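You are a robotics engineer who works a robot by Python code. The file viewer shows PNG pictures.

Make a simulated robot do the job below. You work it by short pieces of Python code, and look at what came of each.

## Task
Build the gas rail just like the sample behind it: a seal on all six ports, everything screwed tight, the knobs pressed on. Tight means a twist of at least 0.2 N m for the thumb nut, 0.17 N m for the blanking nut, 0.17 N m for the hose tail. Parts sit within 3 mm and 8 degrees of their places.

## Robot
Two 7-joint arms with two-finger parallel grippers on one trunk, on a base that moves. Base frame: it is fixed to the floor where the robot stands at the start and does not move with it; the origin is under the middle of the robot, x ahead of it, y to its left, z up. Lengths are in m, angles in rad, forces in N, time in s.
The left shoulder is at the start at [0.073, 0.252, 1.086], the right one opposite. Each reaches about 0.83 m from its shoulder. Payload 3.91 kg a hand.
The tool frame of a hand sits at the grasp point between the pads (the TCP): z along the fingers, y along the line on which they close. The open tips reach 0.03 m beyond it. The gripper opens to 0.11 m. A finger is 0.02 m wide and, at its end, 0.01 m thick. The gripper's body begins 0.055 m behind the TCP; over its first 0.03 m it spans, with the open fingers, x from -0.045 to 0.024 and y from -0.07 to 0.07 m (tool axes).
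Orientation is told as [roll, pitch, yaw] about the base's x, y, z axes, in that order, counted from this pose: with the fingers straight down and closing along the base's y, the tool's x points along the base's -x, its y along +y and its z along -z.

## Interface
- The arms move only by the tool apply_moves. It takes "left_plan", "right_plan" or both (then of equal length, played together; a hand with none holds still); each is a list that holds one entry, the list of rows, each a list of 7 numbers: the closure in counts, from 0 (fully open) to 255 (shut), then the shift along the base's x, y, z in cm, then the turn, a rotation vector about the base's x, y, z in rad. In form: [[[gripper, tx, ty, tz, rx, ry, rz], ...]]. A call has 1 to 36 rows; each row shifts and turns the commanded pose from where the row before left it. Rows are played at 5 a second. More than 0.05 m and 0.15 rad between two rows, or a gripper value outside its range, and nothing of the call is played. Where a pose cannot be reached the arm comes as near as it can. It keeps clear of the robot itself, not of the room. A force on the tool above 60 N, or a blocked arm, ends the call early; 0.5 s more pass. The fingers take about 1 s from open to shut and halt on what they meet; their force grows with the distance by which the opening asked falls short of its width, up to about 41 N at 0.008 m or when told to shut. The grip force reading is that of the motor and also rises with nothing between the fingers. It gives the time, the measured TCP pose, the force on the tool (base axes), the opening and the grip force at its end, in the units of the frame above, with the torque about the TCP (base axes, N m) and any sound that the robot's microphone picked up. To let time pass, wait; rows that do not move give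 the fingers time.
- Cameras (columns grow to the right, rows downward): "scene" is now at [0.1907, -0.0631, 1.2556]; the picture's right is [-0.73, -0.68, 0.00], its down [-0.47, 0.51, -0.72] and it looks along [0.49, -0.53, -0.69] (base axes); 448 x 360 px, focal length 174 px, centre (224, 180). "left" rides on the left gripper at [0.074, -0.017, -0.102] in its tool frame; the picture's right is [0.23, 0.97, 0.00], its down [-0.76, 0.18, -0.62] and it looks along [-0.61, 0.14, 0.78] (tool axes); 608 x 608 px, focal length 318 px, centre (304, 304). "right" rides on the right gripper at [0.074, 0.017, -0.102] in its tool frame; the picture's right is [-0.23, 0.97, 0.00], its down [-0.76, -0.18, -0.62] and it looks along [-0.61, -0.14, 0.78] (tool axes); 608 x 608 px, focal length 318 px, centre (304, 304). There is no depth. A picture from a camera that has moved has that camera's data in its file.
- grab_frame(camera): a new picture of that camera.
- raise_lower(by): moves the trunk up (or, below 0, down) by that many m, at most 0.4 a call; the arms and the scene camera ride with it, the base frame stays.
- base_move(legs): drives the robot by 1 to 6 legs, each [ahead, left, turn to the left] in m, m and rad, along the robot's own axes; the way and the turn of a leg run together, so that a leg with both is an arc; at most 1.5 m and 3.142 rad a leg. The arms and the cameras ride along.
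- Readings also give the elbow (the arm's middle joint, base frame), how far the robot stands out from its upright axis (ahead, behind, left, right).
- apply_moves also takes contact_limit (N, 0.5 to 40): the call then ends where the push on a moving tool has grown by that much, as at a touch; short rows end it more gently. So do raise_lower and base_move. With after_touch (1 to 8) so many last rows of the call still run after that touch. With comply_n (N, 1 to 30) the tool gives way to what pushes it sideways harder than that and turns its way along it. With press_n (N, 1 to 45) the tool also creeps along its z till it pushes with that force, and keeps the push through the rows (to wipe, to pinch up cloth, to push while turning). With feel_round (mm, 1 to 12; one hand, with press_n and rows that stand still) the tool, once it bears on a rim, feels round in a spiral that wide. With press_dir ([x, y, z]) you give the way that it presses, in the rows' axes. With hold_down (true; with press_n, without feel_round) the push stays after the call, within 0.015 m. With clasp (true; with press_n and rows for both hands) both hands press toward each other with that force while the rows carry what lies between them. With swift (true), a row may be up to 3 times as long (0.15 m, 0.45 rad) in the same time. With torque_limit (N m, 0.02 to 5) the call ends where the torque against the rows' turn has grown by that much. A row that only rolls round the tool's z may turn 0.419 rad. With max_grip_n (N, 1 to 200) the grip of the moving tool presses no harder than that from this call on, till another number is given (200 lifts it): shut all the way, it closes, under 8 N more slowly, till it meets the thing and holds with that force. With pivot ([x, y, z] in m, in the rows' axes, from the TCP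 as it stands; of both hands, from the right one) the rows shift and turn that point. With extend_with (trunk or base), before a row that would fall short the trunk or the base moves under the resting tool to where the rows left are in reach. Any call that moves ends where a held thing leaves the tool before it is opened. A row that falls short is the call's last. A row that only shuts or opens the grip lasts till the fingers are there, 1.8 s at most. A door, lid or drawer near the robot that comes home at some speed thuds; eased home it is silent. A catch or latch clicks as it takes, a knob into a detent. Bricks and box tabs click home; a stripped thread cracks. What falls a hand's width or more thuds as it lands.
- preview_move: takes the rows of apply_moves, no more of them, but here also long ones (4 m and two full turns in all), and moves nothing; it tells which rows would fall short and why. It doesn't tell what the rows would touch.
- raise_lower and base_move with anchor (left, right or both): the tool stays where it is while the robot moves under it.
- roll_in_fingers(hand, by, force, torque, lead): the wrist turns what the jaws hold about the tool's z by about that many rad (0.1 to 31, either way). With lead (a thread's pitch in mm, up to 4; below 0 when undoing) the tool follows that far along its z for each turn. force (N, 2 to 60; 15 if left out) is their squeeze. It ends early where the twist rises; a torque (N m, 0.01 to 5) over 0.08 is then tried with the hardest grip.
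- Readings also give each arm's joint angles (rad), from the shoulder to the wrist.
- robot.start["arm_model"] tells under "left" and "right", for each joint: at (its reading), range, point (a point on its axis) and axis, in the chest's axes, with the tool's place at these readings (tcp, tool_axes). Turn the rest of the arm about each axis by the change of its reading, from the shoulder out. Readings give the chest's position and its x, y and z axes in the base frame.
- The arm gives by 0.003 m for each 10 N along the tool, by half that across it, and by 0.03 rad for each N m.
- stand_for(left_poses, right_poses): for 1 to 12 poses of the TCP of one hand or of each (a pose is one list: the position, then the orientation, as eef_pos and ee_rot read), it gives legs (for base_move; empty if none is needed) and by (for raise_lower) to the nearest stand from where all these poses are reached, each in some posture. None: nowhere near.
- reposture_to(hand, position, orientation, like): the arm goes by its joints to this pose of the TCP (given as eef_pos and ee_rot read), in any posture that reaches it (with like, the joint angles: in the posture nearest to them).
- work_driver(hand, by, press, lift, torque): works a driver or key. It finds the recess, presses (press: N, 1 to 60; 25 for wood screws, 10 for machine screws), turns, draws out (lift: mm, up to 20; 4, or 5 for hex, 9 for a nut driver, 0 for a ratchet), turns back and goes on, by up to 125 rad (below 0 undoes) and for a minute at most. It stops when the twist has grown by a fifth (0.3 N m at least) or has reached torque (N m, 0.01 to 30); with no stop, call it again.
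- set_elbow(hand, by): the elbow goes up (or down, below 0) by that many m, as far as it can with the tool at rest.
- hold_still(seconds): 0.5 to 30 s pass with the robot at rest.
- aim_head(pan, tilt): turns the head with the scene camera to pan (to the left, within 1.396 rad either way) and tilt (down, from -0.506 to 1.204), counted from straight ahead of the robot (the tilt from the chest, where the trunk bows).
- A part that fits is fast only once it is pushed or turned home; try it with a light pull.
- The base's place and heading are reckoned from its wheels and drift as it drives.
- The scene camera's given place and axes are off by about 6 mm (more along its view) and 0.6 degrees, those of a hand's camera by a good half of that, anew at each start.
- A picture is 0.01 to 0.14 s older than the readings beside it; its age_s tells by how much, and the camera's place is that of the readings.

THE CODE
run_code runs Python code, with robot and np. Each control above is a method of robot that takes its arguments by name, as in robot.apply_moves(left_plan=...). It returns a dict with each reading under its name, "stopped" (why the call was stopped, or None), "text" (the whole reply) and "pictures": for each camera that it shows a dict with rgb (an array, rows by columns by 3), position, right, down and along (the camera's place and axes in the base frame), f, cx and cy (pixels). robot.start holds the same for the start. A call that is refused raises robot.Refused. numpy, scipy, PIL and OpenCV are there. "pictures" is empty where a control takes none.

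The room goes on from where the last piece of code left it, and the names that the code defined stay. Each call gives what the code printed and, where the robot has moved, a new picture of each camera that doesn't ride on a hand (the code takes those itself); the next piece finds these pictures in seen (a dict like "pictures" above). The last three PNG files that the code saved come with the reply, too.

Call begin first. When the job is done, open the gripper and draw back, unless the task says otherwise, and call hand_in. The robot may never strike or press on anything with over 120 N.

Request:
begin()

```text
The code runs in /workdir/runs/start0.
clock: 0.0
left_eef_pos: [0.4248, -0.079, 1.1041]
left_ee_rot: [0.0, 0.0, 0.0]
left_force: [0.5, 0.3, 0.0]
left_moment: [-0.01, 0.01, -0.01]
left_grip_width: 0.1099
left_grip_force: 0.0
left_joint angles: [2.332, -0.068, -1.18, 1.414, -1.395, 1.969, -1.58]
left_elbow: [0.3921, 0.2003, 1.1684]
right_eef_pos: [0.334, -0.3693, 1.1687]
right_ee_rot: [0.001, -0.003, 0.002]
right_force: [1.4, -0.2, 0.0]
right_moment: [-0.01, -0.01, 0.0]
right_grip_width: 0.1101
right_grip_force: 0.0
right_joint angles: [0.654, 2.152, 0.438, 2.005, 2.346, -1.758, 0.609]
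right_elbow: [0.0765, -0.5214, 1.2804]
trunk travel left (down, up): [-0.35, 0.164]
robot x, y, heading: [-0.0006, -0.0011, -0.001]
stands out: [0.479, 0.306, 0.311, 0.604]
chest position: [0.056, 0.0011, 1.0958]
chest axes: [[0.8595, 0.0, -0.5112], [0.0, 1.0, 0.0], [0.5112, 0.0, 0.8595]]
head pan, tilt: [-0.82, 0.768]
at 0 s; pictures: scene
```

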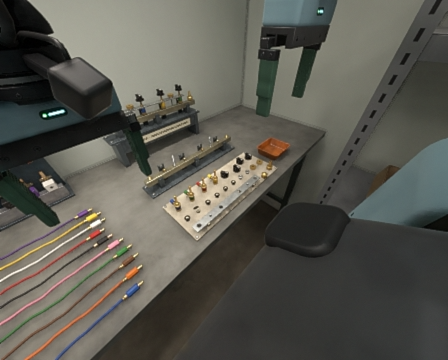

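```python
from PIL import Image
import json
print({k:v for k,v in robot.start.items() if k not in ('pictures','text')})
def save(p,name,scale=1):
    im=Image.fromarray(p['rgb'])
    if scale!=1: im=im.resize((int(im.width*scale),int(im.height*scale)),Image.LANCZOS)
    im.save(name)
for c in ['scene','left','right']:
    r=robot.grab_frame(camera=c)
    p=r['pictures'][c]
    print(c,{k:v for k,v in p.items() if k!='rgb'})
    save(p,c+'.png',3 if c=='scene' else 1.5)
```

```text
{'stopped': None, 'clock': 0.0, 'left_eef_pos': [0.4248, -0.079, 1.1041], 'left_ee_rot': [0.0, 0.0, 0.0], 'left_force': [0.5, 0.3, 0.0], 'left_moment': [-0.01, 0.01, -0.01], 'left_grip_width': 0.1099, 'left_grip_force': 0.0, 'left_joint angles': [2.332, -0.068, -1.18, 1.414, -1.395, 1.969, -1.58], 'left_elbow': [0.3921, 0.2003, 1.1684], 'right_eef_pos': [0.334, -0.3693, 1.1687], 'right_ee_rot': [0.001, -0.003, 0.002], 'right_force': [1.4, -0.2, 0.0], 'right_moment': [-0.01, -0.01, 0.0], 'right_grip_width': 0.1101, 'right_grip_force': 0.0, 'right_joint angles': [0.654, 2.152, 0.438, 2.005, 2.346, -1.758, 0.609], 'right_elbow': [0.0765, -0.5214, 1.2804], 'trunk travel left (down, up)': [-0.35, 0.164], 'robot x, y, heading': [-0.0006, -0.0011, -0.001], 'stands out': [0.479, 0.306, 0.311, 0.604], 'chest position': [0.056, 0.0011, 1.0958], 'chest axes': [[0.8595, 0.0, -0.5112], [0.0, 1.0, 0.0], [0.5112, 0.0, 0.8595]], 'head pan, tilt': [-0.82, 0.768], 'arm_model': {'left': {'at': [2.33124, -0.06877, -1.18019, 1.41284, -1.39469, 1.96891, -1.57987], 'range': [[-1.15192, 2.96706], [-0.40143, 2.56563], [-2.56563, 2.56563], [0.03491, 2.51327], [-2.86234, 2.86234], [-2.00713, 2.00713], [-3.00197, 3.00197]], 'point': [[0.02, 0.182, 0.0], [0.02, 0.252, 0.0], [0.0922, 0.2451, 0.0686], [0.2513, 0.2015, 0.2358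], [0.2554, 0.1132, 0.2882], [0.2155, -0.0794, 0.3587], [0.2437, -0.0794, 0.3115]], 'axis': [[0.0, -1.0, 0.0], [-0.6892, 0.0, 0.7246], [-0.7229, 0.0687, -0.6876], [0.6183, -0.3799, -0.688], [0.1909, 0.9218, -0.3374], [0.8589, 0.0095, 0.512], [-0.5121, -0.0002, 0.859]], 'slides': [False, False, False, False, False, False, False], 'tcp': [0.3128, -0.0794, 0.1955], 'tool_axes': [[-0.859, -0.0004, -0.5121], [-0.0005, 1.0, -0.0001], [0.5121, 0.0002, -0.859]]}, 'right': {'at': [0.6545, 2.15217, 0.43878, 2.00538, 2.34555, -1.75772, 0.60929], 'range': [[-1.15192, 2.96706], [-0.40143, 2.56563], [-2.56563, 2.56563], [0.03491, 2.51327], [-2.86234, 2.86234], [-2.00713, 2.00713], [-3.00197, 3.00197]], 'point': [[0.02, -0.182, 0.0], [0.02, -0.252, 0.0], [-0.0134, -0.3354, 0.0435], [-0.0762, -0.5231, 0.17], [-0.0204, -0.4875, 0.2486], [0.1042, -0.3698, 0.3681], [0.1324, -0.3698, 0.3208]], 'axis': [[0.0, -1.0, 0.0], [-0.7934, 0.0, -0.6088], [-0.3343, -0.8357, 0.4357], [-0.7976, 0.4972, 0.3415], [0.5962, 0.5635, 0.5719], [0.4923, -0.8193, 0.294], [0.5124, -0.0002, -0.8588]], 'slides': [False, False, False, False, False, False, False], 'tcp': [0.2015, -0.3699, 0.2049], 'tool_axes': [[-0.8588, -0.0013, -0.5124], [-0.001, 1.0, -0.0009], [0.5124, -0.0002, -0.8588]]}}}
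scene {'position': array([ 0.1907, -0.0631,  1.2556]), 'right': array([-0.7311, -0.6823,  0.    ]), 'down': array([-0.4742,  0.5081, -0.719 ]), 'along': array([ 0.4906, -0.5257, -0.695 ]), 'f': 173.8, 'cx': 224.0, 'cy': 180.0, 'age_s': 0.037}
left {'position': array([ 0.3504, -0.097 ,  1.2057]), 'right': array([-0.2272,  0.9738, -0.0011]), 'down': array([0.7612, 0.1783, 0.6235]), 'along': array([ 0.6074,  0.1408, -0.7818]), 'f': 318.3, 'cx': 304.0, 'cy': 304.0, 'age_s': 0.03}
right {'position': array([ 0.2595, -0.3512,  1.2703]), 'right': array([2.265e-01, 9.740e-01, 9.000e-04]), 'down': array([ 0.7605, -0.1774,  0.6247]), 'along': array([ 0.6087, -0.1408, -0.7809]), 'f': 318.3, 'cx': 304.0, 'cy': 304.0, 'age_s': 0.039}
at 0 s; pictures: scene.png, left.png, right.png
```

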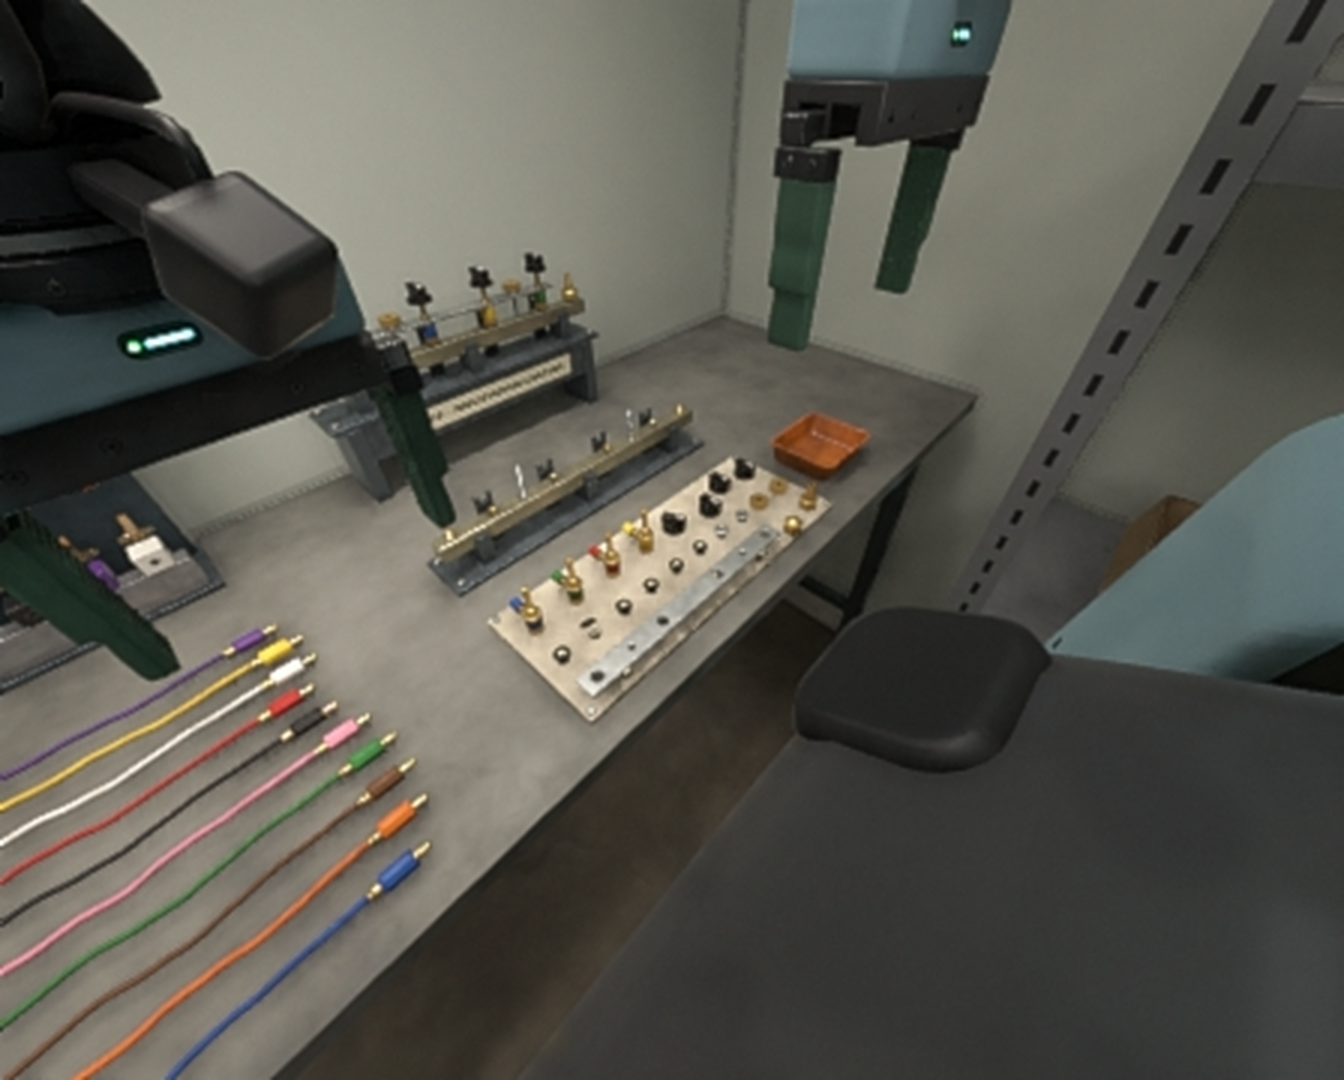

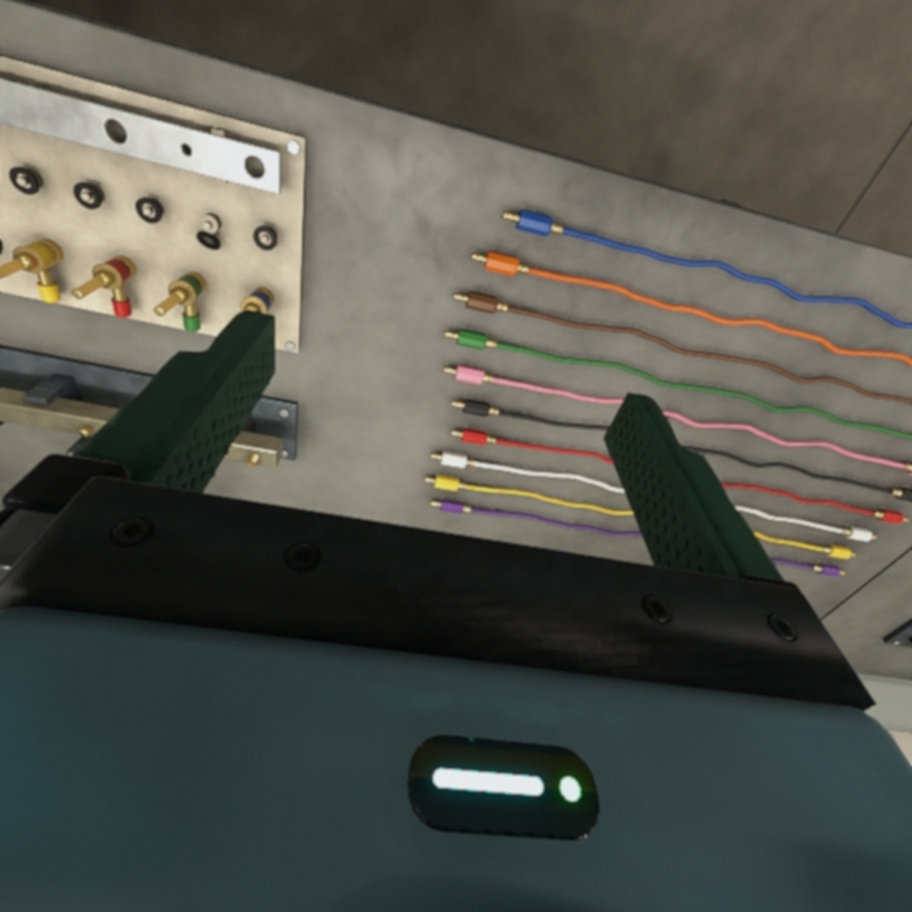

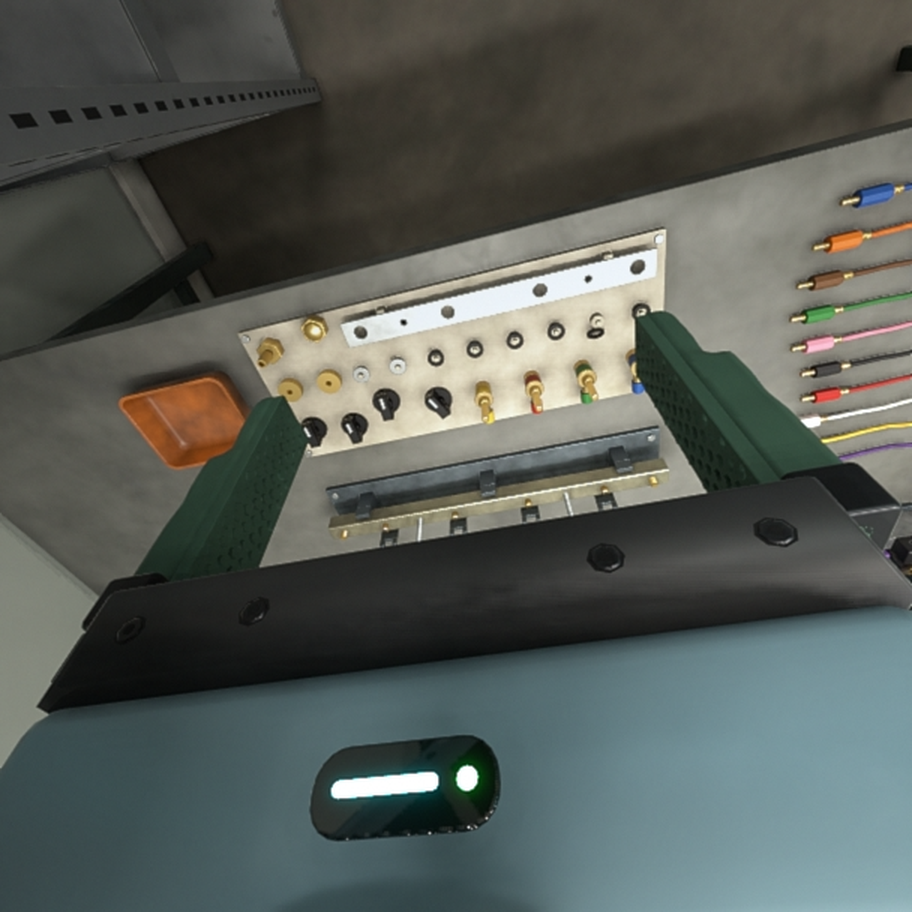

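```python
import time, cv2
from scipy.spatial.transform import Rotation as Rot
from PIL import ImageDraw
np.set_printoptions(precision=4,suppress=True,linewidth=160)
R0=np.diag([-1.,1.,-1.])
def rpy2R(rpy): return Rot.from_euler('xyz',rpy).as_matrix()@R0
def R2rpy(R): return Rot.from_matrix(R@R0.T).as_euler('xyz')
PICS={}
def grab(c,name=None):
    r=robot.grab_frame(camera=c); p=r['pictures'][c]
    if name: PICS[name]=p
    return p
def ray(p,u,v):
    d=p['along']+p['right']*(u-p['cx'])/p['f']+p['down']*(v-p['cy'])/p['f']
    return np.array(p['position']),d/np.linalg.norm(d)
def proj(p,X):
    d=np.asarray(X)-p['position']; z=d@p['along']
    return np.stack([p['cx']+p['f']*(d@p['right'])/z,p['cy']+p['f']*(d@p['down'])/z],-1)
def onz(p,u,v,z):
    o,d=ray(p,u,v); return o+d*(z-o[2])/d[2]
def tri(obs):
    A=np.zeros((3,3));b=np.zeros(3)
    for p,u,v in obs:
        o,d=ray(p,u,v);M=np.eye(3)-np.outer(d,d);A+=M;b+=M@o
    X=np.linalg.solve(A,b)
    return X,[np.round(proj(p,X)-[u,v],1) for p,u,v in obs]
L=grab('left','L0');R=grab('right','R0');S=grab('scene','S0')
print(tri([(L,293/1.5,147/1.5),(R,659/1.5,239/1.5),(S,592/3,713/3)]))
print(tri([(L,254/1.5,166/1.5),(R,637/1.5,267/1.5),(S,597/3,677/3)]))
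print(tri([(L,284/1.5,413/1.5),(R,651/1.5,438/1.5),(S,461/3,583/3)]))
print(tri([(R,246/1.5,339/1.5),(S,823/3,505/3)]))
print(tri([(R,344/1.5,534/1.5),(S,681/3,409/3)]))
print(tri([(R,654/1.5,481/1.5),(S,450/3,537/3)]))
r=robot.hold_still(seconds=0.5)
print(r['text'])
```

```text
(array([ 0.416 , -0.195 ,  0.7954]), [array([7.8, 1. ]), array([-1.2, -2.5]), array([ 0.7, -3.1])])
(array([ 0.4323, -0.2186,  0.8106]), [array([7.4, 1.6]), array([-0.7, -2.1]), array([ 0.9, -2.6])])
(array([ 0.6502, -0.1979,  0.7986]), [array([6.1, 0.1]), array([-0.7, -1.5]), array([ 1.3, -2.4])])
(array([ 0.429 , -0.6341,  0.7682]), [array([-1.3, -2.1]), array([-0.8, -0.4])])
(array([ 0.6785, -0.6003,  0.8433]), [array([-1., -3.]), array([-0.9, -1. ])])
(array([ 0.6812, -0.2068,  0.8397]), [array([-0.9, -2.1]), array([-0.8, -0.9])])
clock: 0.5
left_eef_pos: [0.4248, -0.079, 1.1042]
left_ee_rot: [0.0, 0.0, 0.0]
left_force: [0.5, -0.4, -0.8]
left_mean force: [0.02, 0.16, 0.03]
left_moment: [0.03, 0.0, 0.04]
left_grip_width: 0.1099
left_grip_force: 0.1
left_joint angles: [2.332, -0.068, -1.18, 1.414, -1.395, 1.969, -1.58]
left_elbow: [0.3921, 0.2003, 1.1684]
right_eef_pos: [0.334, -0.3692, 1.1687]
right_ee_rot: [0.001, -0.003, 0.002]
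right_force: [0.5, 0.4, 0.4]
right_mean force: [0.31, 0.19, -0.06]
right_moment: [0.02, -0.01, 0.0]
right_grip_width: 0.1101
right_grip_force: 0.0
right_joint angles: [0.654, 2.152, 0.438, 2.005, 2.346, -1.758, 0.609]
right_elbow: [0.0765, -0.5214, 1.2804]
trunk travel left (down, up): [-0.35, 0.164]
robot x, y, heading: [-0.0006, -0.0011, -0.001]
stands out: [0.479, 0.306, 0.311, 0.604]
chest position: [0.056, 0.0011, 1.0958]
chest axes: [[0.8595, 0.0, -0.5112], [0.0, 1.0, 0.0], [0.5112, 0.0, 0.8595]]
head pan, tilt: [-0.82, 0.768]
at 1 s; pictures: scene
```

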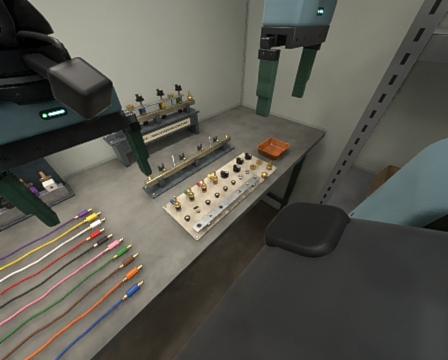

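```python
ims=[]
for i,(pan,tilt) in enumerate([(-1.39,0.5),(-0.6,0.2),(0,0.5),(1.0,0.5)]):
    robot.aim_head(pan=pan,tilt=tilt)
    p=grab('scene','look%d'%i); ims.append(p['rgb'])
    print(p['position'],p['along'])
im=np.vstack([np.hstack(ims[:2]),np.hstack(ims[2:])])
Image.fromarray(im).resize((1792,1440),Image.LANCZOS).save('look.png')
robot.aim_head(pan=-0.6,tilt=0.3)
```

```text
[ 0.1492 -0.0946  1.2803] [ 0.1579 -0.8636 -0.4787]
[ 0.2134 -0.056   1.3097] [ 0.8083 -0.5545 -0.1981]
[ 0.228  -0.0001  1.2804] [ 0.8786 -0.0003 -0.4776]
[0.1837 0.0809 1.2803] [ 0.4738  0.7396 -0.478 ]
at 9 s; pictures: scene, look.png
```

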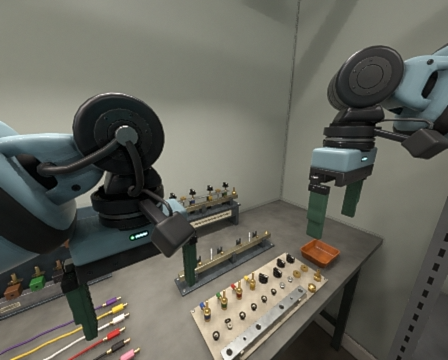

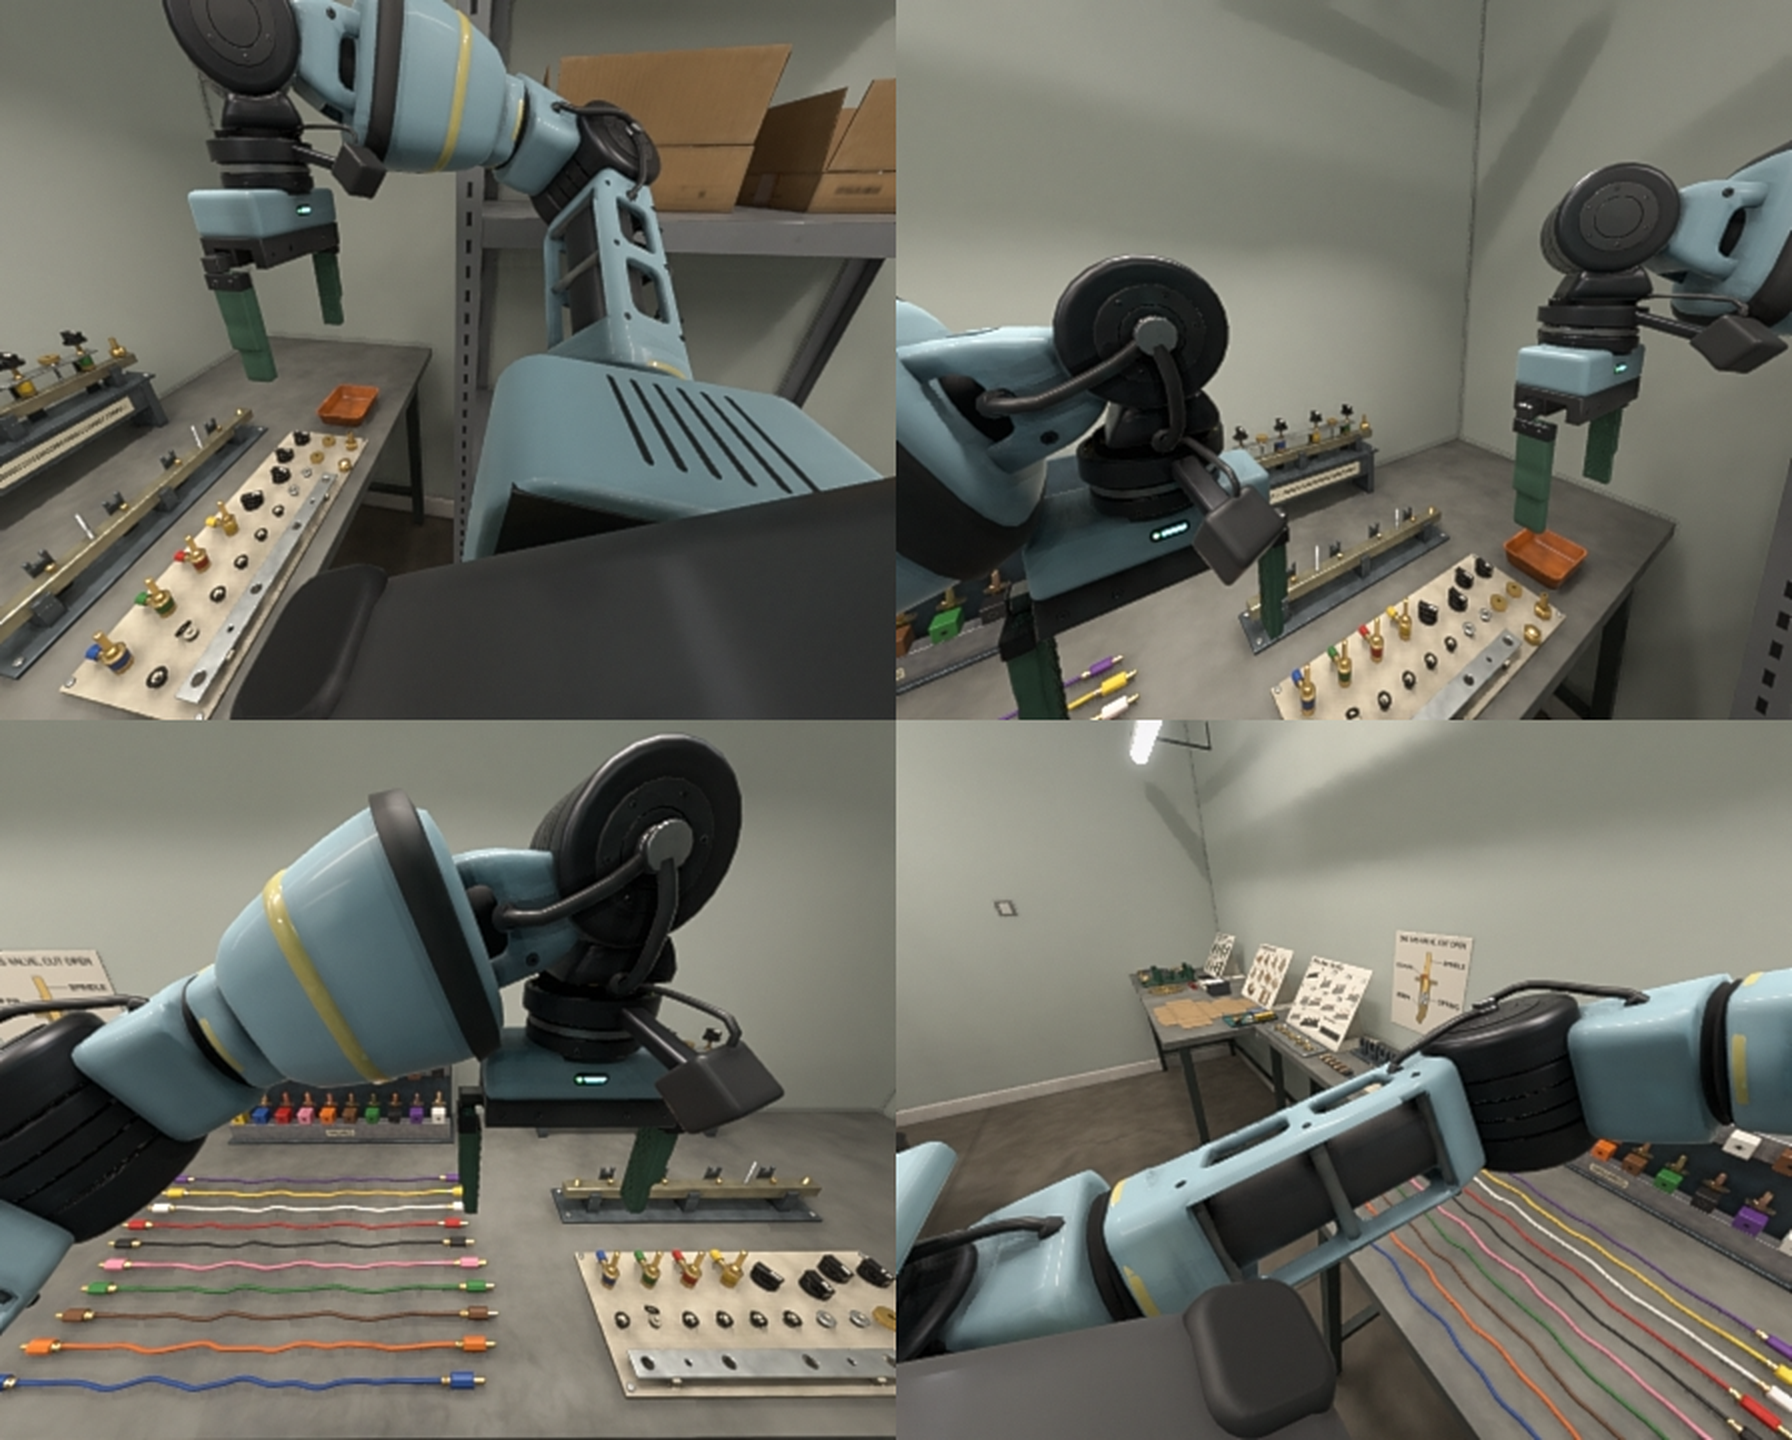

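```python
print('post foot',onz(R,318/1.5,92/1.5,0))
print('table edge',onz(R,900/1.5,125/1.5,0.79),onz(R,100/1.5,340/1.5,0.79))
print('table corner',onz(S,976/3,397/3,0.79),onz(S,726/3,315/3,0.79))
print('sample foot',onz(S,378/3,500/3,0.79),onz(S,592/3,402/3,0.79))
print('table leg',onz(R,205/1.5,250/1.5,0.1))
print(robot.stand_for(right_poses=[[0.68,-0.6,0.87,0,0,0],[0.68,-0.2,0.87,0,0,0],[0.43,-0.2,0.82,0,0,0],[0.43,-0.62,0.82,0,0,0],[0.68,-0.6,1.0,0,0,0]]))
```

```text
post foot [ 0.2226 -0.6412  0.    ]
table edge [0.3751 0.0003 0.79  ] [ 0.3907 -0.7752  0.79  ]
table corner [ 0.3725 -1.0572  0.79  ] [ 0.9404 -1.0502  0.79  ]
sample foot [ 0.8742 -0.194   0.79  ] [ 0.8626 -0.5756  0.79  ]
table leg [ 0.4394 -0.993   0.1   ]
{'stopped': None, 'text': 'legs: [[0.15, -0.15, 0.0]]\nby: 0.0', 'legs': [[0.15, -0.15, 0.0]], 'by': 0.0, 'pictures': {}}
at 9 s; pictures: scene
```

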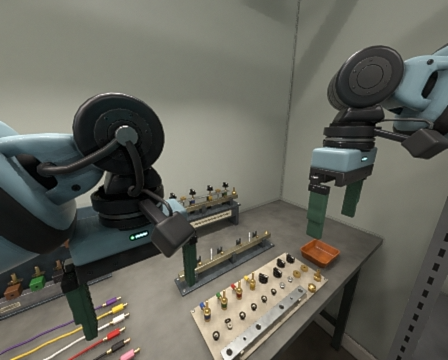

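```python
def bearing(p,u,v):
    o,d=ray(p,u,v); return o[:2],d[:2]/np.linalg.norm(d[:2])
def isect(bs):
    A=np.zeros((2,2));b=np.zeros(2)
    for o,d in bs:
        M=np.eye(2)-np.outer(d,d);A+=M;b+=M@o
    return np.linalg.solve(A,b)
b1=bearing(S,1122/3,342/3); b2=bearing(PICS['look0'],470/2,300/2); b3=bearing(R,60/1.5,117/1.5)
print(b1,b2,b3,isect([b1,b2,b3]),isect([b1,b2]),isect([b2,b3]))
robot.aim_head(pan=-1.39,tilt=-0.1); p=grab('scene','a');save(p,'a.png',2)
robot.aim_head(pan=-1.39,tilt=1.0); p=grab('scene','b');save(p,'b.png',2)
robot.aim_head(pan=-0.6,tilt=0.3)
```

```text
(array([ 0.1907, -0.0631]), array([ 0.0303, -0.9995])) (array([ 0.1492, -0.0946]), array([ 0.1148, -0.9934])) (array([ 0.2595, -0.3512]), array([-0.1433, -0.9897])) [ 0.2127 -0.6659] [ 0.2068 -0.5929] [ 0.2146 -0.661 ]
at 13 s; pictures: scene, a.png, b.png
```

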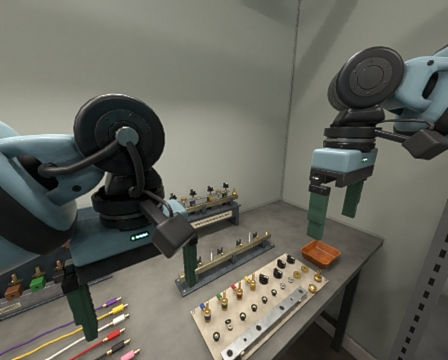

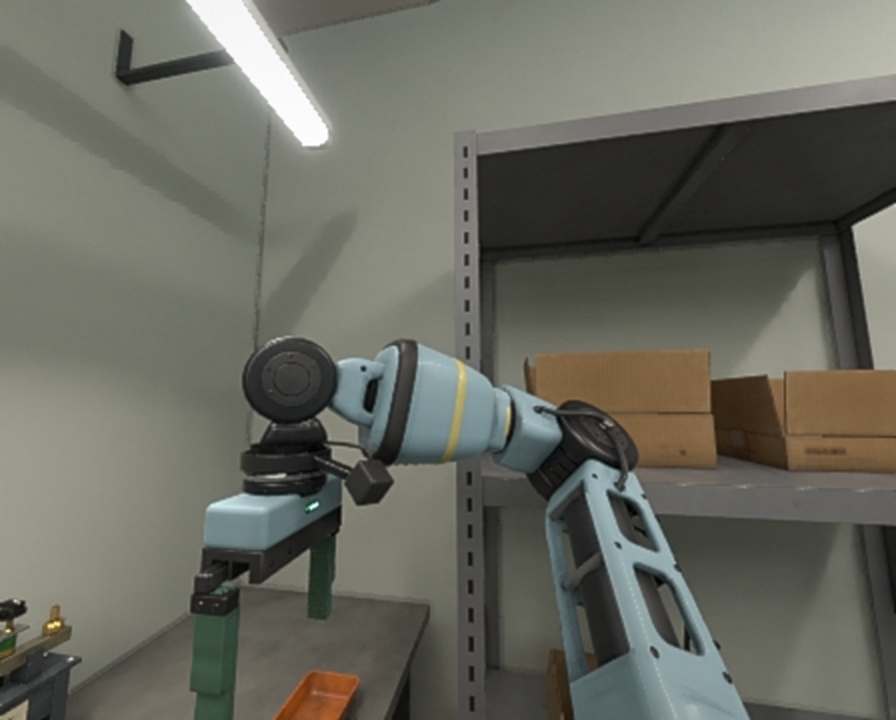

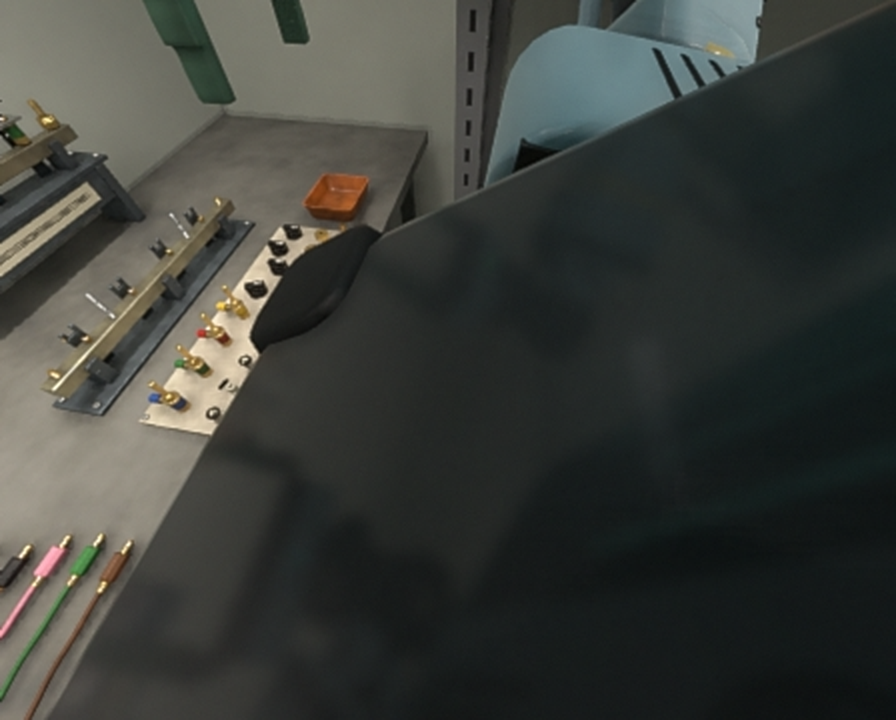

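```python
ST={'r':robot.hold_still(seconds=0.5)}
GR={'left':0,'right':0}
def upd(r):
    if 'right_eef_pos' in r or 'left_eef_pos' in r:
        ST['r']={**ST['r'],**r}
    return r
def pose(h):
    r=ST['r']; return np.array(r[h+'_eef_pos']),rpy2R(r[h+'_ee_rot'])
def mkrows(h,pos=None,Rm=None,g=None,step=0.03,astep=0.12,n=None):
    p0,Ra=pose(h)
    d=np.zeros(3) if pos is None else np.asarray(pos,float)-p0
    rv=np.zeros(3) if Rm is None else Rot.from_matrix(Rm@Ra.T).as_rotvec()
    if n is None: n=int(max(1,np.ceil(np.linalg.norm(d)/step),np.ceil(np.linalg.norm(rv)/astep)))
    g=GR[h] if g is None else g
    return [[float(g)]+list(map(float,d*100/n))+list(map(float,rv/n)) for _ in range(n)]
def brief(r,h='right'):
    s='t=%.1f pos=%s rot=%s F=%s M=%s w=%.4f gf=%.1f elb=%s'%(r['clock'],r[h+'_eef_pos'],r[h+'_ee_rot'],r.get(h+'_mean force',r[h+'_force']),r[h+'_moment'],r[h+'_grip_width'],r[h+'_grip_force'],r[h+'_elbow'])
    if r.get('stopped'): s+=' STOP:'+str(r['stopped'])
    known=('clock','left_','right_','trunk travel','robot x','stands out','chest ','head pan')
    extra=[l for l in r['text'].split('\n') if not l.startswith(known)]
    if extra: s+=' | '+' | '.join(extra)
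    print(s)
def play(h,rows,quiet=False,**kw):
    r=None
    for i in range(0,len(rows),36):
        r=upd(robot.apply_moves(**{h+'_plan':[rows[i:i+36]]},**kw))
        GR[h]=rows[min(i+35,len(rows)-1)][0]
        if r.get('stopped'): break
    if not quiet: brief(r,h)
    return r
def move(h,pos=None,Rm=None,g=None,step=0.03,astep=0.12,n=None,quiet=False,**kw):
    return play(h,mkrows(h,pos,Rm,g,step,astep,n),quiet=quiet,**kw)
def prev(h,pos=None,Rm=None):
    r=robot.preview_move(**{h+'_plan':[mkrows(h,pos,Rm,step=0.045,astep=0.14)[:36]]}); print(r['text']); return r
r=prev('left',[0.35,0.2,1.1],rpy2R([0,0,0]))
print(r.keys())
prev('right',[0.55,-0.38,1.08],rpy2R([0,-0.5,0]))
prev('right',[0.68,-0.38,1.05],rpy2R([0,-0.7,0]))
prev('right',[0.68,-0.38,0.88],rpy2R([0,0,0]))
```

```text
every row is in reach
dict_keys(['stopped', 'text', 'every row is in reach', 'pictures'])
every row is in reach
every row is in reach
right hand would fall short: row 11 (row 11: joint 2 at its end (1 is at the shoulder); short by 0.008 m and 0.0 rad; another posture of the arm reaches the last pose; with extend_with the robot looks for a place from which the rows are in reach)
at 14 s; pictures: scene
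```

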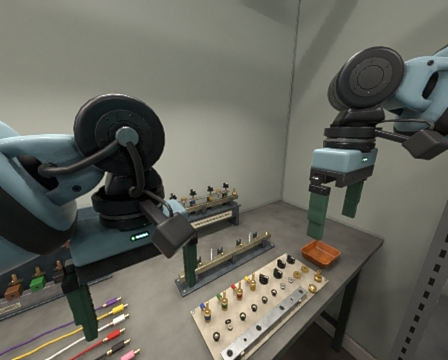

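```python
AM=robot.start['arm_model']
def chest():
    r=ST['r']; return np.array(r['chest position']),np.array(r['chest axes']).T
def fk(h,q,ch=None,all_=False):
    m=AM[h]; c,C=chest() if ch is None else ch
    Rm=np.eye(3);t=np.zeros(3);pts=[]
    for i in range(7):
        a=np.array(m['axis'][i]);a/=np.linalg.norm(a);p=np.array(m['point'][i])
        pts.append(c+C@(Rm@p+t))
        Ri=Rot.from_rotvec(a*(q[i]-m['at'][i])).as_matrix()
        t=t+Rm@(p-Ri@p);Rm=Rm@Ri
    P=c+C@(Rm@np.array(m['tcp'])+t); Rt=C@Rm@np.array(m['tool_axes']).T
    return (P,Rt,np.array(pts)) if all_ else (P,Rt)
for h in ['left','right']:
    P,Rt,pts=fk(h,ST['r'][h+'_joint angles'],all_=True); print(P,R2rpy(Rt));print(pts)
r=move('left',[0.35,0.2,1.1],rpy2R([0,0,0]),step=0.04)
print(r['left_joint angles'],r['chest position'])
print(fk('left',r['left_joint angles'])[0])
```

```text
[ 0.4248 -0.078   1.1043] [ 0.0001 -0.0025  0.0001]
[[ 0.0732  0.1831  1.0856]
 [ 0.0732  0.2531  1.0856]
 [ 0.1703  0.2463  1.1077]
 [ 0.3925  0.2029  1.1703]
 [ 0.4227  0.1146  1.2133]
 [ 0.4243 -0.078   1.2943]
 [ 0.4245 -0.078   1.2393]]
[ 0.334  -0.3689  1.1687] [0.0004 0.0001 0.001 ]
[[ 0.0732 -0.1809  1.0856]
 [ 0.0732 -0.2509  1.0856]
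 [ 0.0667 -0.3343  1.14  ]
 [ 0.0775 -0.522   1.2808]
 [ 0.1657 -0.4865  1.3198]
 [ 0.334  -0.3689  1.3587]
 [ 0.334  -0.3689  1.3036]]
t=15.9 pos=[0.3499, 0.2032, 1.1018] rot=[-0.002, 0.0, 0.0] F=[0.4, 0.4, 0.7] M=[0.02, -0.01, 0.02] w=0.1099 gf=0.0 elb=[0.2881, 0.4875, 1.1845] | left joints allow a turn about the tool's z of: [1.396, -4.887]
[2.503, 0.866, -1.293, 2.19, -1.004, 1.864, -1.695] [0.0558, 0.0006, 1.0963]
[0.3498 0.203  1.1004]
at 16 s; pictures: scene
```

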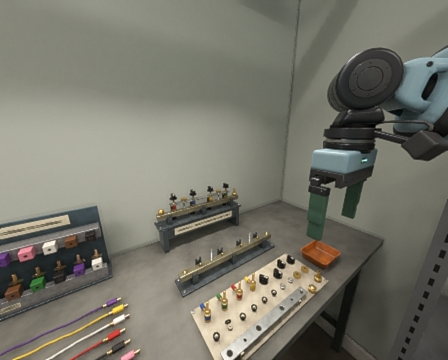

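```python
prev('left',[0.36,0.22,1.05],rpy2R([0,0.6,0]))
r=move('left',[0.36,0.22,1.05],rpy2R([0,0.6,0]))
p=grab('left','Lb');save(p,'a.png',1.5);print(p['position'],p['along'])
print(r['stands out'])
```

```text
every row is in reach
t=17.5 pos=[0.3605, 0.2163, 1.0475] rot=[0.003, 0.6, 0.0] F=[-0.1, 0.0, -0.1] M=[0.0, -0.03, 0.01] w=0.1099 gf=0.1 elb=[0.3115, 0.4778, 1.1519] | left joints allow a turn about the tool's z of: [1.222, -5.236]
[0.3557 0.2008 1.1732] [ 0.0619  0.1446 -0.9876]
[0.526, 0.305, 0.543, 0.606]
at 17 s; pictures: scene, a.png
```

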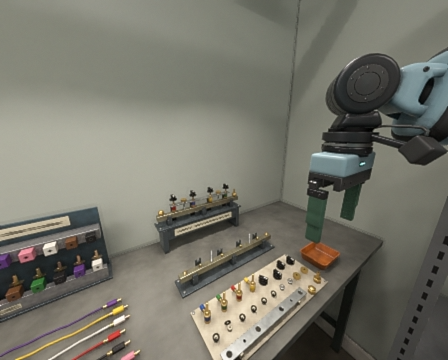

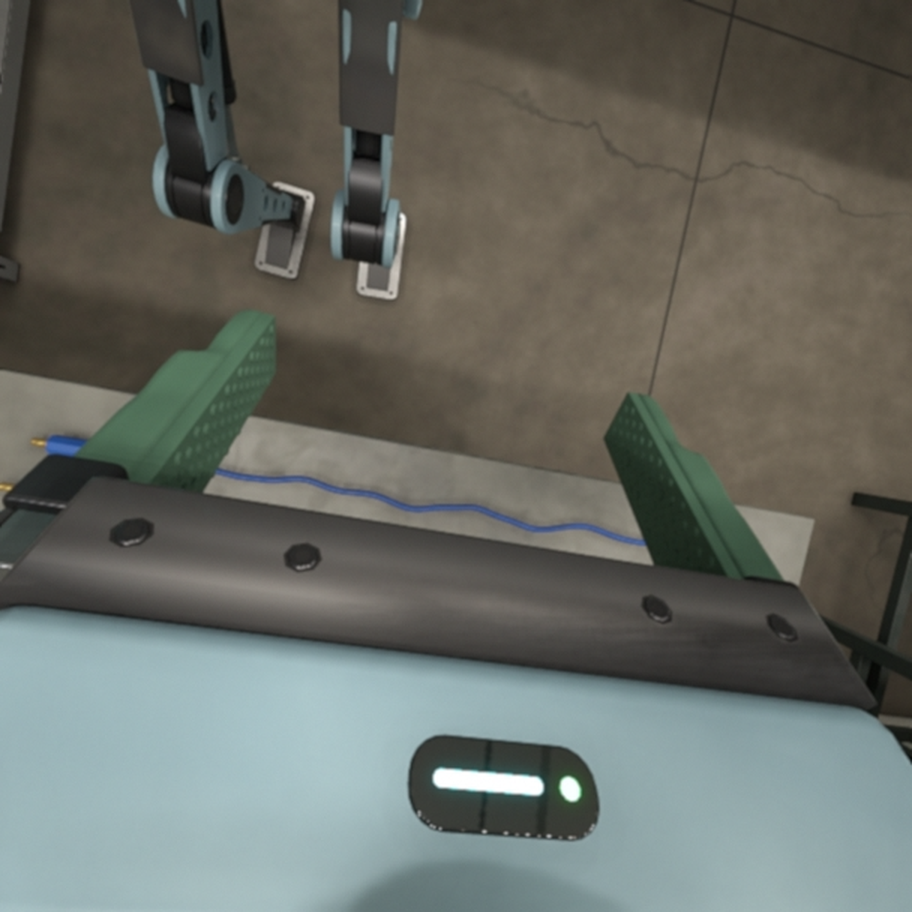

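```python
from scipy.optimize import least_squares
def ik(h,P,Rt,q0,ch=None,elbz=None,w=1e-3):
    lo,hi=np.array(AM[h]['range']).T
    q0=np.clip(q0,lo+1e-3,hi-1e-3)
    def f(q):
        p,Rr,pts=fk(h,q,ch,True)
        e=[*(p-P),*(0.2*Rot.from_matrix(Rr@Rt.T).as_rotvec())]
        if elbz is not None: e.append(0.1*(pts[3][2]-elbz))
        e+=list(w*(q-q0))
        return np.array(e)
    s=least_squares(f,q0,bounds=(lo,hi))
    p,Rr,pts=fk(h,s.x,ch,True)
    return s.x,np.linalg.norm(p-P),pts[3]
c,C=chest()
ch=(c+[0.13,-0.05,0],C)
for P in [[0.68,-0.6,0.87],[0.68,-0.2,0.87],[0.43,-0.22,0.83],[0.44,-0.61,0.83],[0.55,-0.4,0.83]]:
    print(P)
    for ez in [1.0,1.1,1.2,1.28]:
        for q0 in ([2.0,0.5,1.2,1.5,1.3,1.7,1.5],[2.0,0.5,-1.2,1.5,-1.3,1.7,-1.5],[2.0,0.5,-1.2,1.5,1.8,-1.7,1.5],[2.0,0.5,1.2,1.5,-1.8,-1.7,-1.5]):
            q,e,el=ik('right',np.array(P),rpy2R([0,0,0]),np.array(q0),ch,ez)
            if e<0.002 and abs(el[2]-ez)<0.03: print('  ',ez,np.round(q,2),np.round(el,2))
```

```text
[0.68, -0.6, 0.87]
   1.0 [1.79 0.04 1.17 1.18 2.03 1.81 2.04] [ 0.52 -0.34  1.  ]
   1.0 [ 1.51  0.99 -0.65  1.18  1.12 -1.81 -0.01] [ 0.38 -0.57  1.  ]
   1.0 [ 1.79  0.04  1.17  1.18 -1.11 -1.81 -1.11] [ 0.52 -0.34  1.  ]
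   1.1 [ 2.14 -0.    1.74  1.18  1.47  1.43  1.97] [ 0.53 -0.33  1.1 ]
   1.1 [ 2.19  1.12 -1.81  1.18  1.67 -1.43  0.06] [ 0.37 -0.59  1.1 ]
   1.1 [ 2.14 -0.    1.74  1.18 -1.67 -1.43 -1.17] [ 0.53 -0.33  1.1 ]
   1.2 [2.5  0.19 2.36 1.18 0.77 1.04 2.17] [ 0.51 -0.38  1.2 ]
   1.2 [ 2.5   0.19  2.36  1.18 -2.37 -1.04 -0.97] [ 0.51 -0.38  1.2 ]
[0.68, -0.2, 0.87]
   1.0 [ 1.76  0.51 -1.17  1.6  -1.87  1.79 -2.14] [ 0.49 -0.44  1.  ]
   1.0 [ 1.76  0.51 -1.17  1.6   1.27 -1.79  1.  ] [ 0.49 -0.44  1.  ]
   1.1 [ 2.14  0.55 -1.72  1.6  -1.54  1.44 -2.1 ] [ 0.5  -0.45  1.1 ]
   1.1 [ 2.14  0.55 -1.72  1.6   1.6  -1.44  1.05] [ 0.5  -0.45  1.1 ]
   1.2 [ 2.51  0.4  -2.27  1.6  -1.16  1.06 -2.18] [ 0.5  -0.41  1.2 ]
   1.2 [ 2.51  0.4  -2.27  1.6   1.99 -1.06  0.96] [ 0.5  -0.41  1.2 ]
[0.43, -0.22, 0.83]
   1.0 [ 1.71  0.83 -1.48  2.51 -1.88  1.67 -1.49] [ 0.43 -0.53  1.  ]
   1.0 [ 1.71  0.83 -1.48  2.51  1.26 -1.67  1.65] [ 0.43 -0.53  1.  ]
   1.1 [ 2.18  0.78 -1.96  2.51 -1.81  1.33 -1.39] [ 0.46 -0.52  1.1 ]
   1.1 [ 2.18  0.78 -1.96  2.51  1.33 -1.33  1.75] [ 0.46 -0.52  1.1 ]
   1.2 [ 2.55  0.58 -2.36  2.51 -1.76  0.97 -1.31] [ 0.47 -0.47  1.2 ]
   1.2 [ 2.55  0.58 -2.36  2.51  1.38 -0.97  1.83] [ 0.47 -0.47  1.2 ]
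   1.28 [ 2.75  0.37 -2.57  2.51 -1.74  0.68 -1.24] [ 0.47 -0.41  1.26]
   1.28 [ 2.75  0.37 -2.57  2.51  1.4  -0.68  1.91] [ 0.47 -0.41  1.26]
[0.44, -0.61, 0.83]
   1.0 [ 1.82 -0.05  1.58  2.    1.83  1.66  1.2 ] [ 0.52 -0.31  1.  ]
   1.0 [ 2.7   1.94 -2.22  2.   -1.79  1.59 -3.  ] [ 0.13 -0.62  1.02]
   1.0 [ 2.84  1.98 -2.29  2.    1.31 -1.66  0.11] [ 0.13 -0.62  1.  ]
   1.0 [ 1.82 -0.05  1.58  2.   -1.31 -1.66 -1.94] [ 0.52 -0.31  1.  ]
   1.1 [ 2.15 -0.01  1.83  2.    1.64  1.31  1.15] [ 0.53 -0.33  1.1 ]
   1.1 [ 1.91  1.84 -1.65  2.   -1.64  1.31 -2.97] [ 0.14 -0.63  1.1 ]
   1.1 [ 1.91  1.84 -1.65  2.    1.51 -1.31  0.17] [ 0.14 -0.63  1.1 ]
   1.1 [ 2.15 -0.01  1.83  2.   -1.5  -1.31 -1.99] [ 0.53 -0.33  1.1 ]
   1.2 [2.48 0.13 2.07 2.   1.41 0.93 1.17] [ 0.51 -0.37  1.2 ]
   1.2 [ 0.84  1.96 -0.88  2.   -1.41  0.94 -2.99] [ 0.19 -0.62  1.2 ]
   1.2 [ 0.84  1.96 -0.88  2.    1.73 -0.94  0.15] [ 0.19 -0.62  1.2 ]
   1.2 [ 2.48  0.13  2.07  2.   -1.73 -0.93 -1.97] [ 0.51 -0.37  1.2 ]
   1.28 [2.83 0.36 2.29 2.   0.96 0.52 1.42] [ 0.44 -0.44  1.28]
   1.28 [ 0.29  2.25 -0.69  2.    2.14 -0.54 -0.08] [ 0.27 -0.57  1.28]
   1.28 [ 2.83  0.36  2.29  2.   -2.18 -0.52 -1.73] [ 0.44 -0.44  1.28]
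[0.55, -0.4, 0.83]
   1.0 [ 1.3   1.19 -0.87  2.11 -1.83  1.66 -2.34] [ 0.32 -0.6   1.  ]
   1.0 [ 1.3   1.19 -0.87  2.11  1.31 -1.66  0.81] [ 0.32 -0.6   1.  ]
   1.1 [ 2.24  1.24 -1.97  2.11 -1.67  1.32 -2.27] [ 0.34 -0.61  1.1 ]
   1.1 [ 2.24  1.24 -1.97  2.11  1.47 -1.32  0.87] [ 0.34 -0.61  1.1 ]
   1.28 [ 2.72 -0.31  2.57  2.11  1.29  0.66  1.79] [ 0.48 -0.22  1.26]
   1.28 [ 2.72 -0.31  2.57  2.11 -1.85 -0.66 -1.35] [ 0.48 -0.22  1.26]
at 17 s; pictures: none, as the robot has not moved
```

```python
r=move('left',[0.33,0.25,1.08],rpy2R([0,0,0]))
prev('right',[0.52,-0.22,1.08],rpy2R([0,0,0]))
for P in ([0.40,-0.31,1.14],[0.46,-0.26,1.11],[0.52,-0.22,1.08]):
    r=move('right',P,rpy2R([0,0,0])); print(r['right_joint angles'],r['stands out'])
    if r['stands out'][3]>0.615: break
```

```text
t=19.2 pos=[0.3288, 0.2518, 1.0812] rot=[-0.005, 0.002, -0.001] F=[0.2, 0.6, 0.1] M=[0.01, 0.03, -0.02] w=0.1099 gf=0.0 elb=[0.2378, 0.5294, 1.1762] | left joints allow a turn about the tool's z of: [1.222, -4.887]
every row is in reach
t=20.5 pos=[0.402, -0.3074, 1.1386] rot=[-0.001, -0.001, 0.002] F=[0.2, 0.1, 0.4] M=[-0.05, -0.02, -0.02] w=0.1101 gf=0.1 elb=[0.1469, -0.4782, 1.3237] | right joints allow a turn about the tool's z of: [2.443, -3.84]
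[0.34, 2.342, 0.569, 1.943, 2.368, -1.524, 0.656] [0.453, 0.306, 0.596, 0.561]
t=21.5 pos=[0.4584, -0.2625, 1.11] rot=[-0.001, -0.001, 0.002] F=[0.0, 0.4, -0.6] M=[-0.04, -0.03, -0.02] w=0.1101 gf=0.0 elb=[0.2224, -0.46, 1.3031] | right joints allow a turn about the tool's z of: [2.269, -4.014]
[0.005, 2.402, 0.831, 1.822, 2.265, -1.499, 0.771] [0.511, 0.306, 0.596, 0.541]
t=22.5 pos=[0.5211, -0.2189, 1.0812] rot=[-0.002, 0.002, -0.007] F=[0.3, 0.0, 0.5] M=[0.01, -0.02, -0.02] w=0.1101 gf=0.0 elb=[0.2944, -0.4261, 1.2683] | right joints allow a turn about the tool's z of: [2.094, -4.014]
[-0.307, 2.51, 1.072, 1.618, 2.136, -1.536, 0.834] [0.574, 0.306, 0.596, 0.507]
at 22 s; pictures: scene
```

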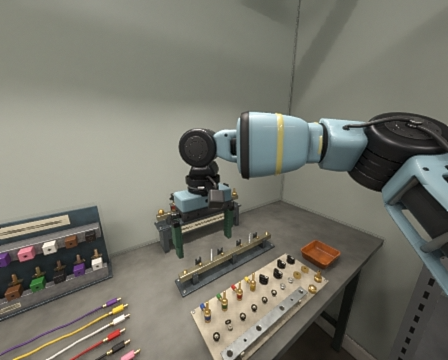

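```python
r=upd(robot.base_move(legs=[[0,0.15,0]])); brief(r); print(r['robot x, y, heading'],r['chest position'])
P=np.array([0.52,-0.12,1.08])
q,e,el=ik('right',P,rpy2R([0,0,0]),np.array([2.3,0.6,-1.7,1.6,1.7,-1.7,0.9]),None,1.17)
print(q,e,el)
q0=np.array(r['right_joint angles'])
for s in np.linspace(0,1,9):
    p,Rr,pts=fk('right',q0+s*(q-q0),None,True); print(np.round(p,2),np.round(pts[3],2),np.round(pts[5],2))
```

```text
t=24.8 pos=[0.5197, -0.0663, 1.0804] rot=[0.0, 0.001, -0.007] F=[0.2, 0.2, -0.3] M=[-0.01, 0.0, 0.01] w=0.1101 gf=0.1 elb=[0.2947, -0.2758, 1.2646]
[-0.0005, 0.1551, 0.001] [0.0562, 0.1539, 1.0995]
[ 2.4256  0.8221 -1.4787  1.6341  1.8185 -1.8779  0.8611] 1.3486068166936643e-06 [ 0.3086 -0.3214  1.1701]
[ 0.52 -0.06  1.08] [ 0.29 -0.27  1.27] [ 0.52 -0.06  1.27]
[ 0.5  -0.22  1.14] [ 0.21 -0.33  1.29] [ 0.48 -0.2   1.32]
[ 0.45 -0.33  1.14] [ 0.13 -0.38  1.26] [ 0.42 -0.33  1.33]
[ 0.41 -0.39  1.1 ] [ 0.08 -0.41  1.2 ] [ 0.38 -0.42  1.29]
[ 0.41 -0.39  1.05] [ 0.09 -0.43  1.13] [ 0.38 -0.45  1.22]
[ 0.44 -0.34  1.01] [ 0.13 -0.43  1.07] [ 0.42 -0.42  1.18]
[ 0.48 -0.26  1.  ] [ 0.2  -0.41  1.06] [ 0.48 -0.34  1.18]
[ 0.51 -0.18  1.03] [ 0.27 -0.37  1.1 ] [ 0.52 -0.23  1.21]
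[ 0.52 -0.12  1.08] [ 0.31 -0.32  1.17] [ 0.52 -0.12  1.27]
at 25 s; pictures: scene
```

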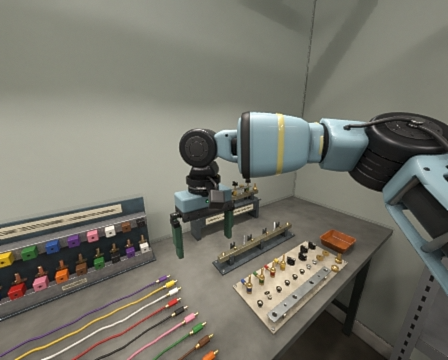

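```python
try:
    r=upd(robot.reposture_to(hand='right',position=list(P),orientation=[0,0,0],like=list(map(float,q)))); brief(r); print(r['right_joint angles'])
except robot.Refused as e: print('refused',e)
```

```text
t=31.2 pos=[0.5196, -0.1204, 1.0802] rot=[0.001, 0.002, 0.001] F=[-0.4, 0.1, -0.4] M=[0.0, -0.01, 0.0] w=0.1101 gf=0.1 elb=[0.3142, -0.3196, 1.1574]
[2.349, 0.813, -1.382, 1.63, 1.775, -1.925, 0.871]
at 31 s; pictures: scene
```

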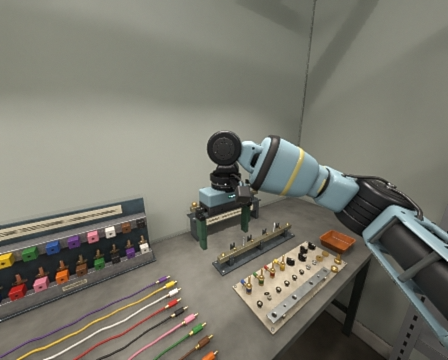

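```python
r=upd(robot.base_move(legs=[[0.13,-0.205,0]])); brief(r); print(r['robot x, y, heading'],r['chest position'],r['stands out'])
p=grab('right','R1');save(p,'a.png',1.5)
prev('right',[0.72,-0.36,1.08],rpy2R([0,-0.6,0]))
```

```text
t=34.0 pos=[0.6511, -0.3341, 1.0784] rot=[0.001, 0.002, -0.001] F=[-0.4, 0.2, -0.3] M=[0.01, 0.0, -0.02] w=0.1101 gf=0.0 elb=[0.4428, -0.5325, 1.158]
[0.1305, -0.0581, 0.003] [0.1883, -0.0584, 1.1012] [0.573, 0.305, 0.596, 0.547]
every row is in reach
at 34 s; pictures: scene, a.png
```

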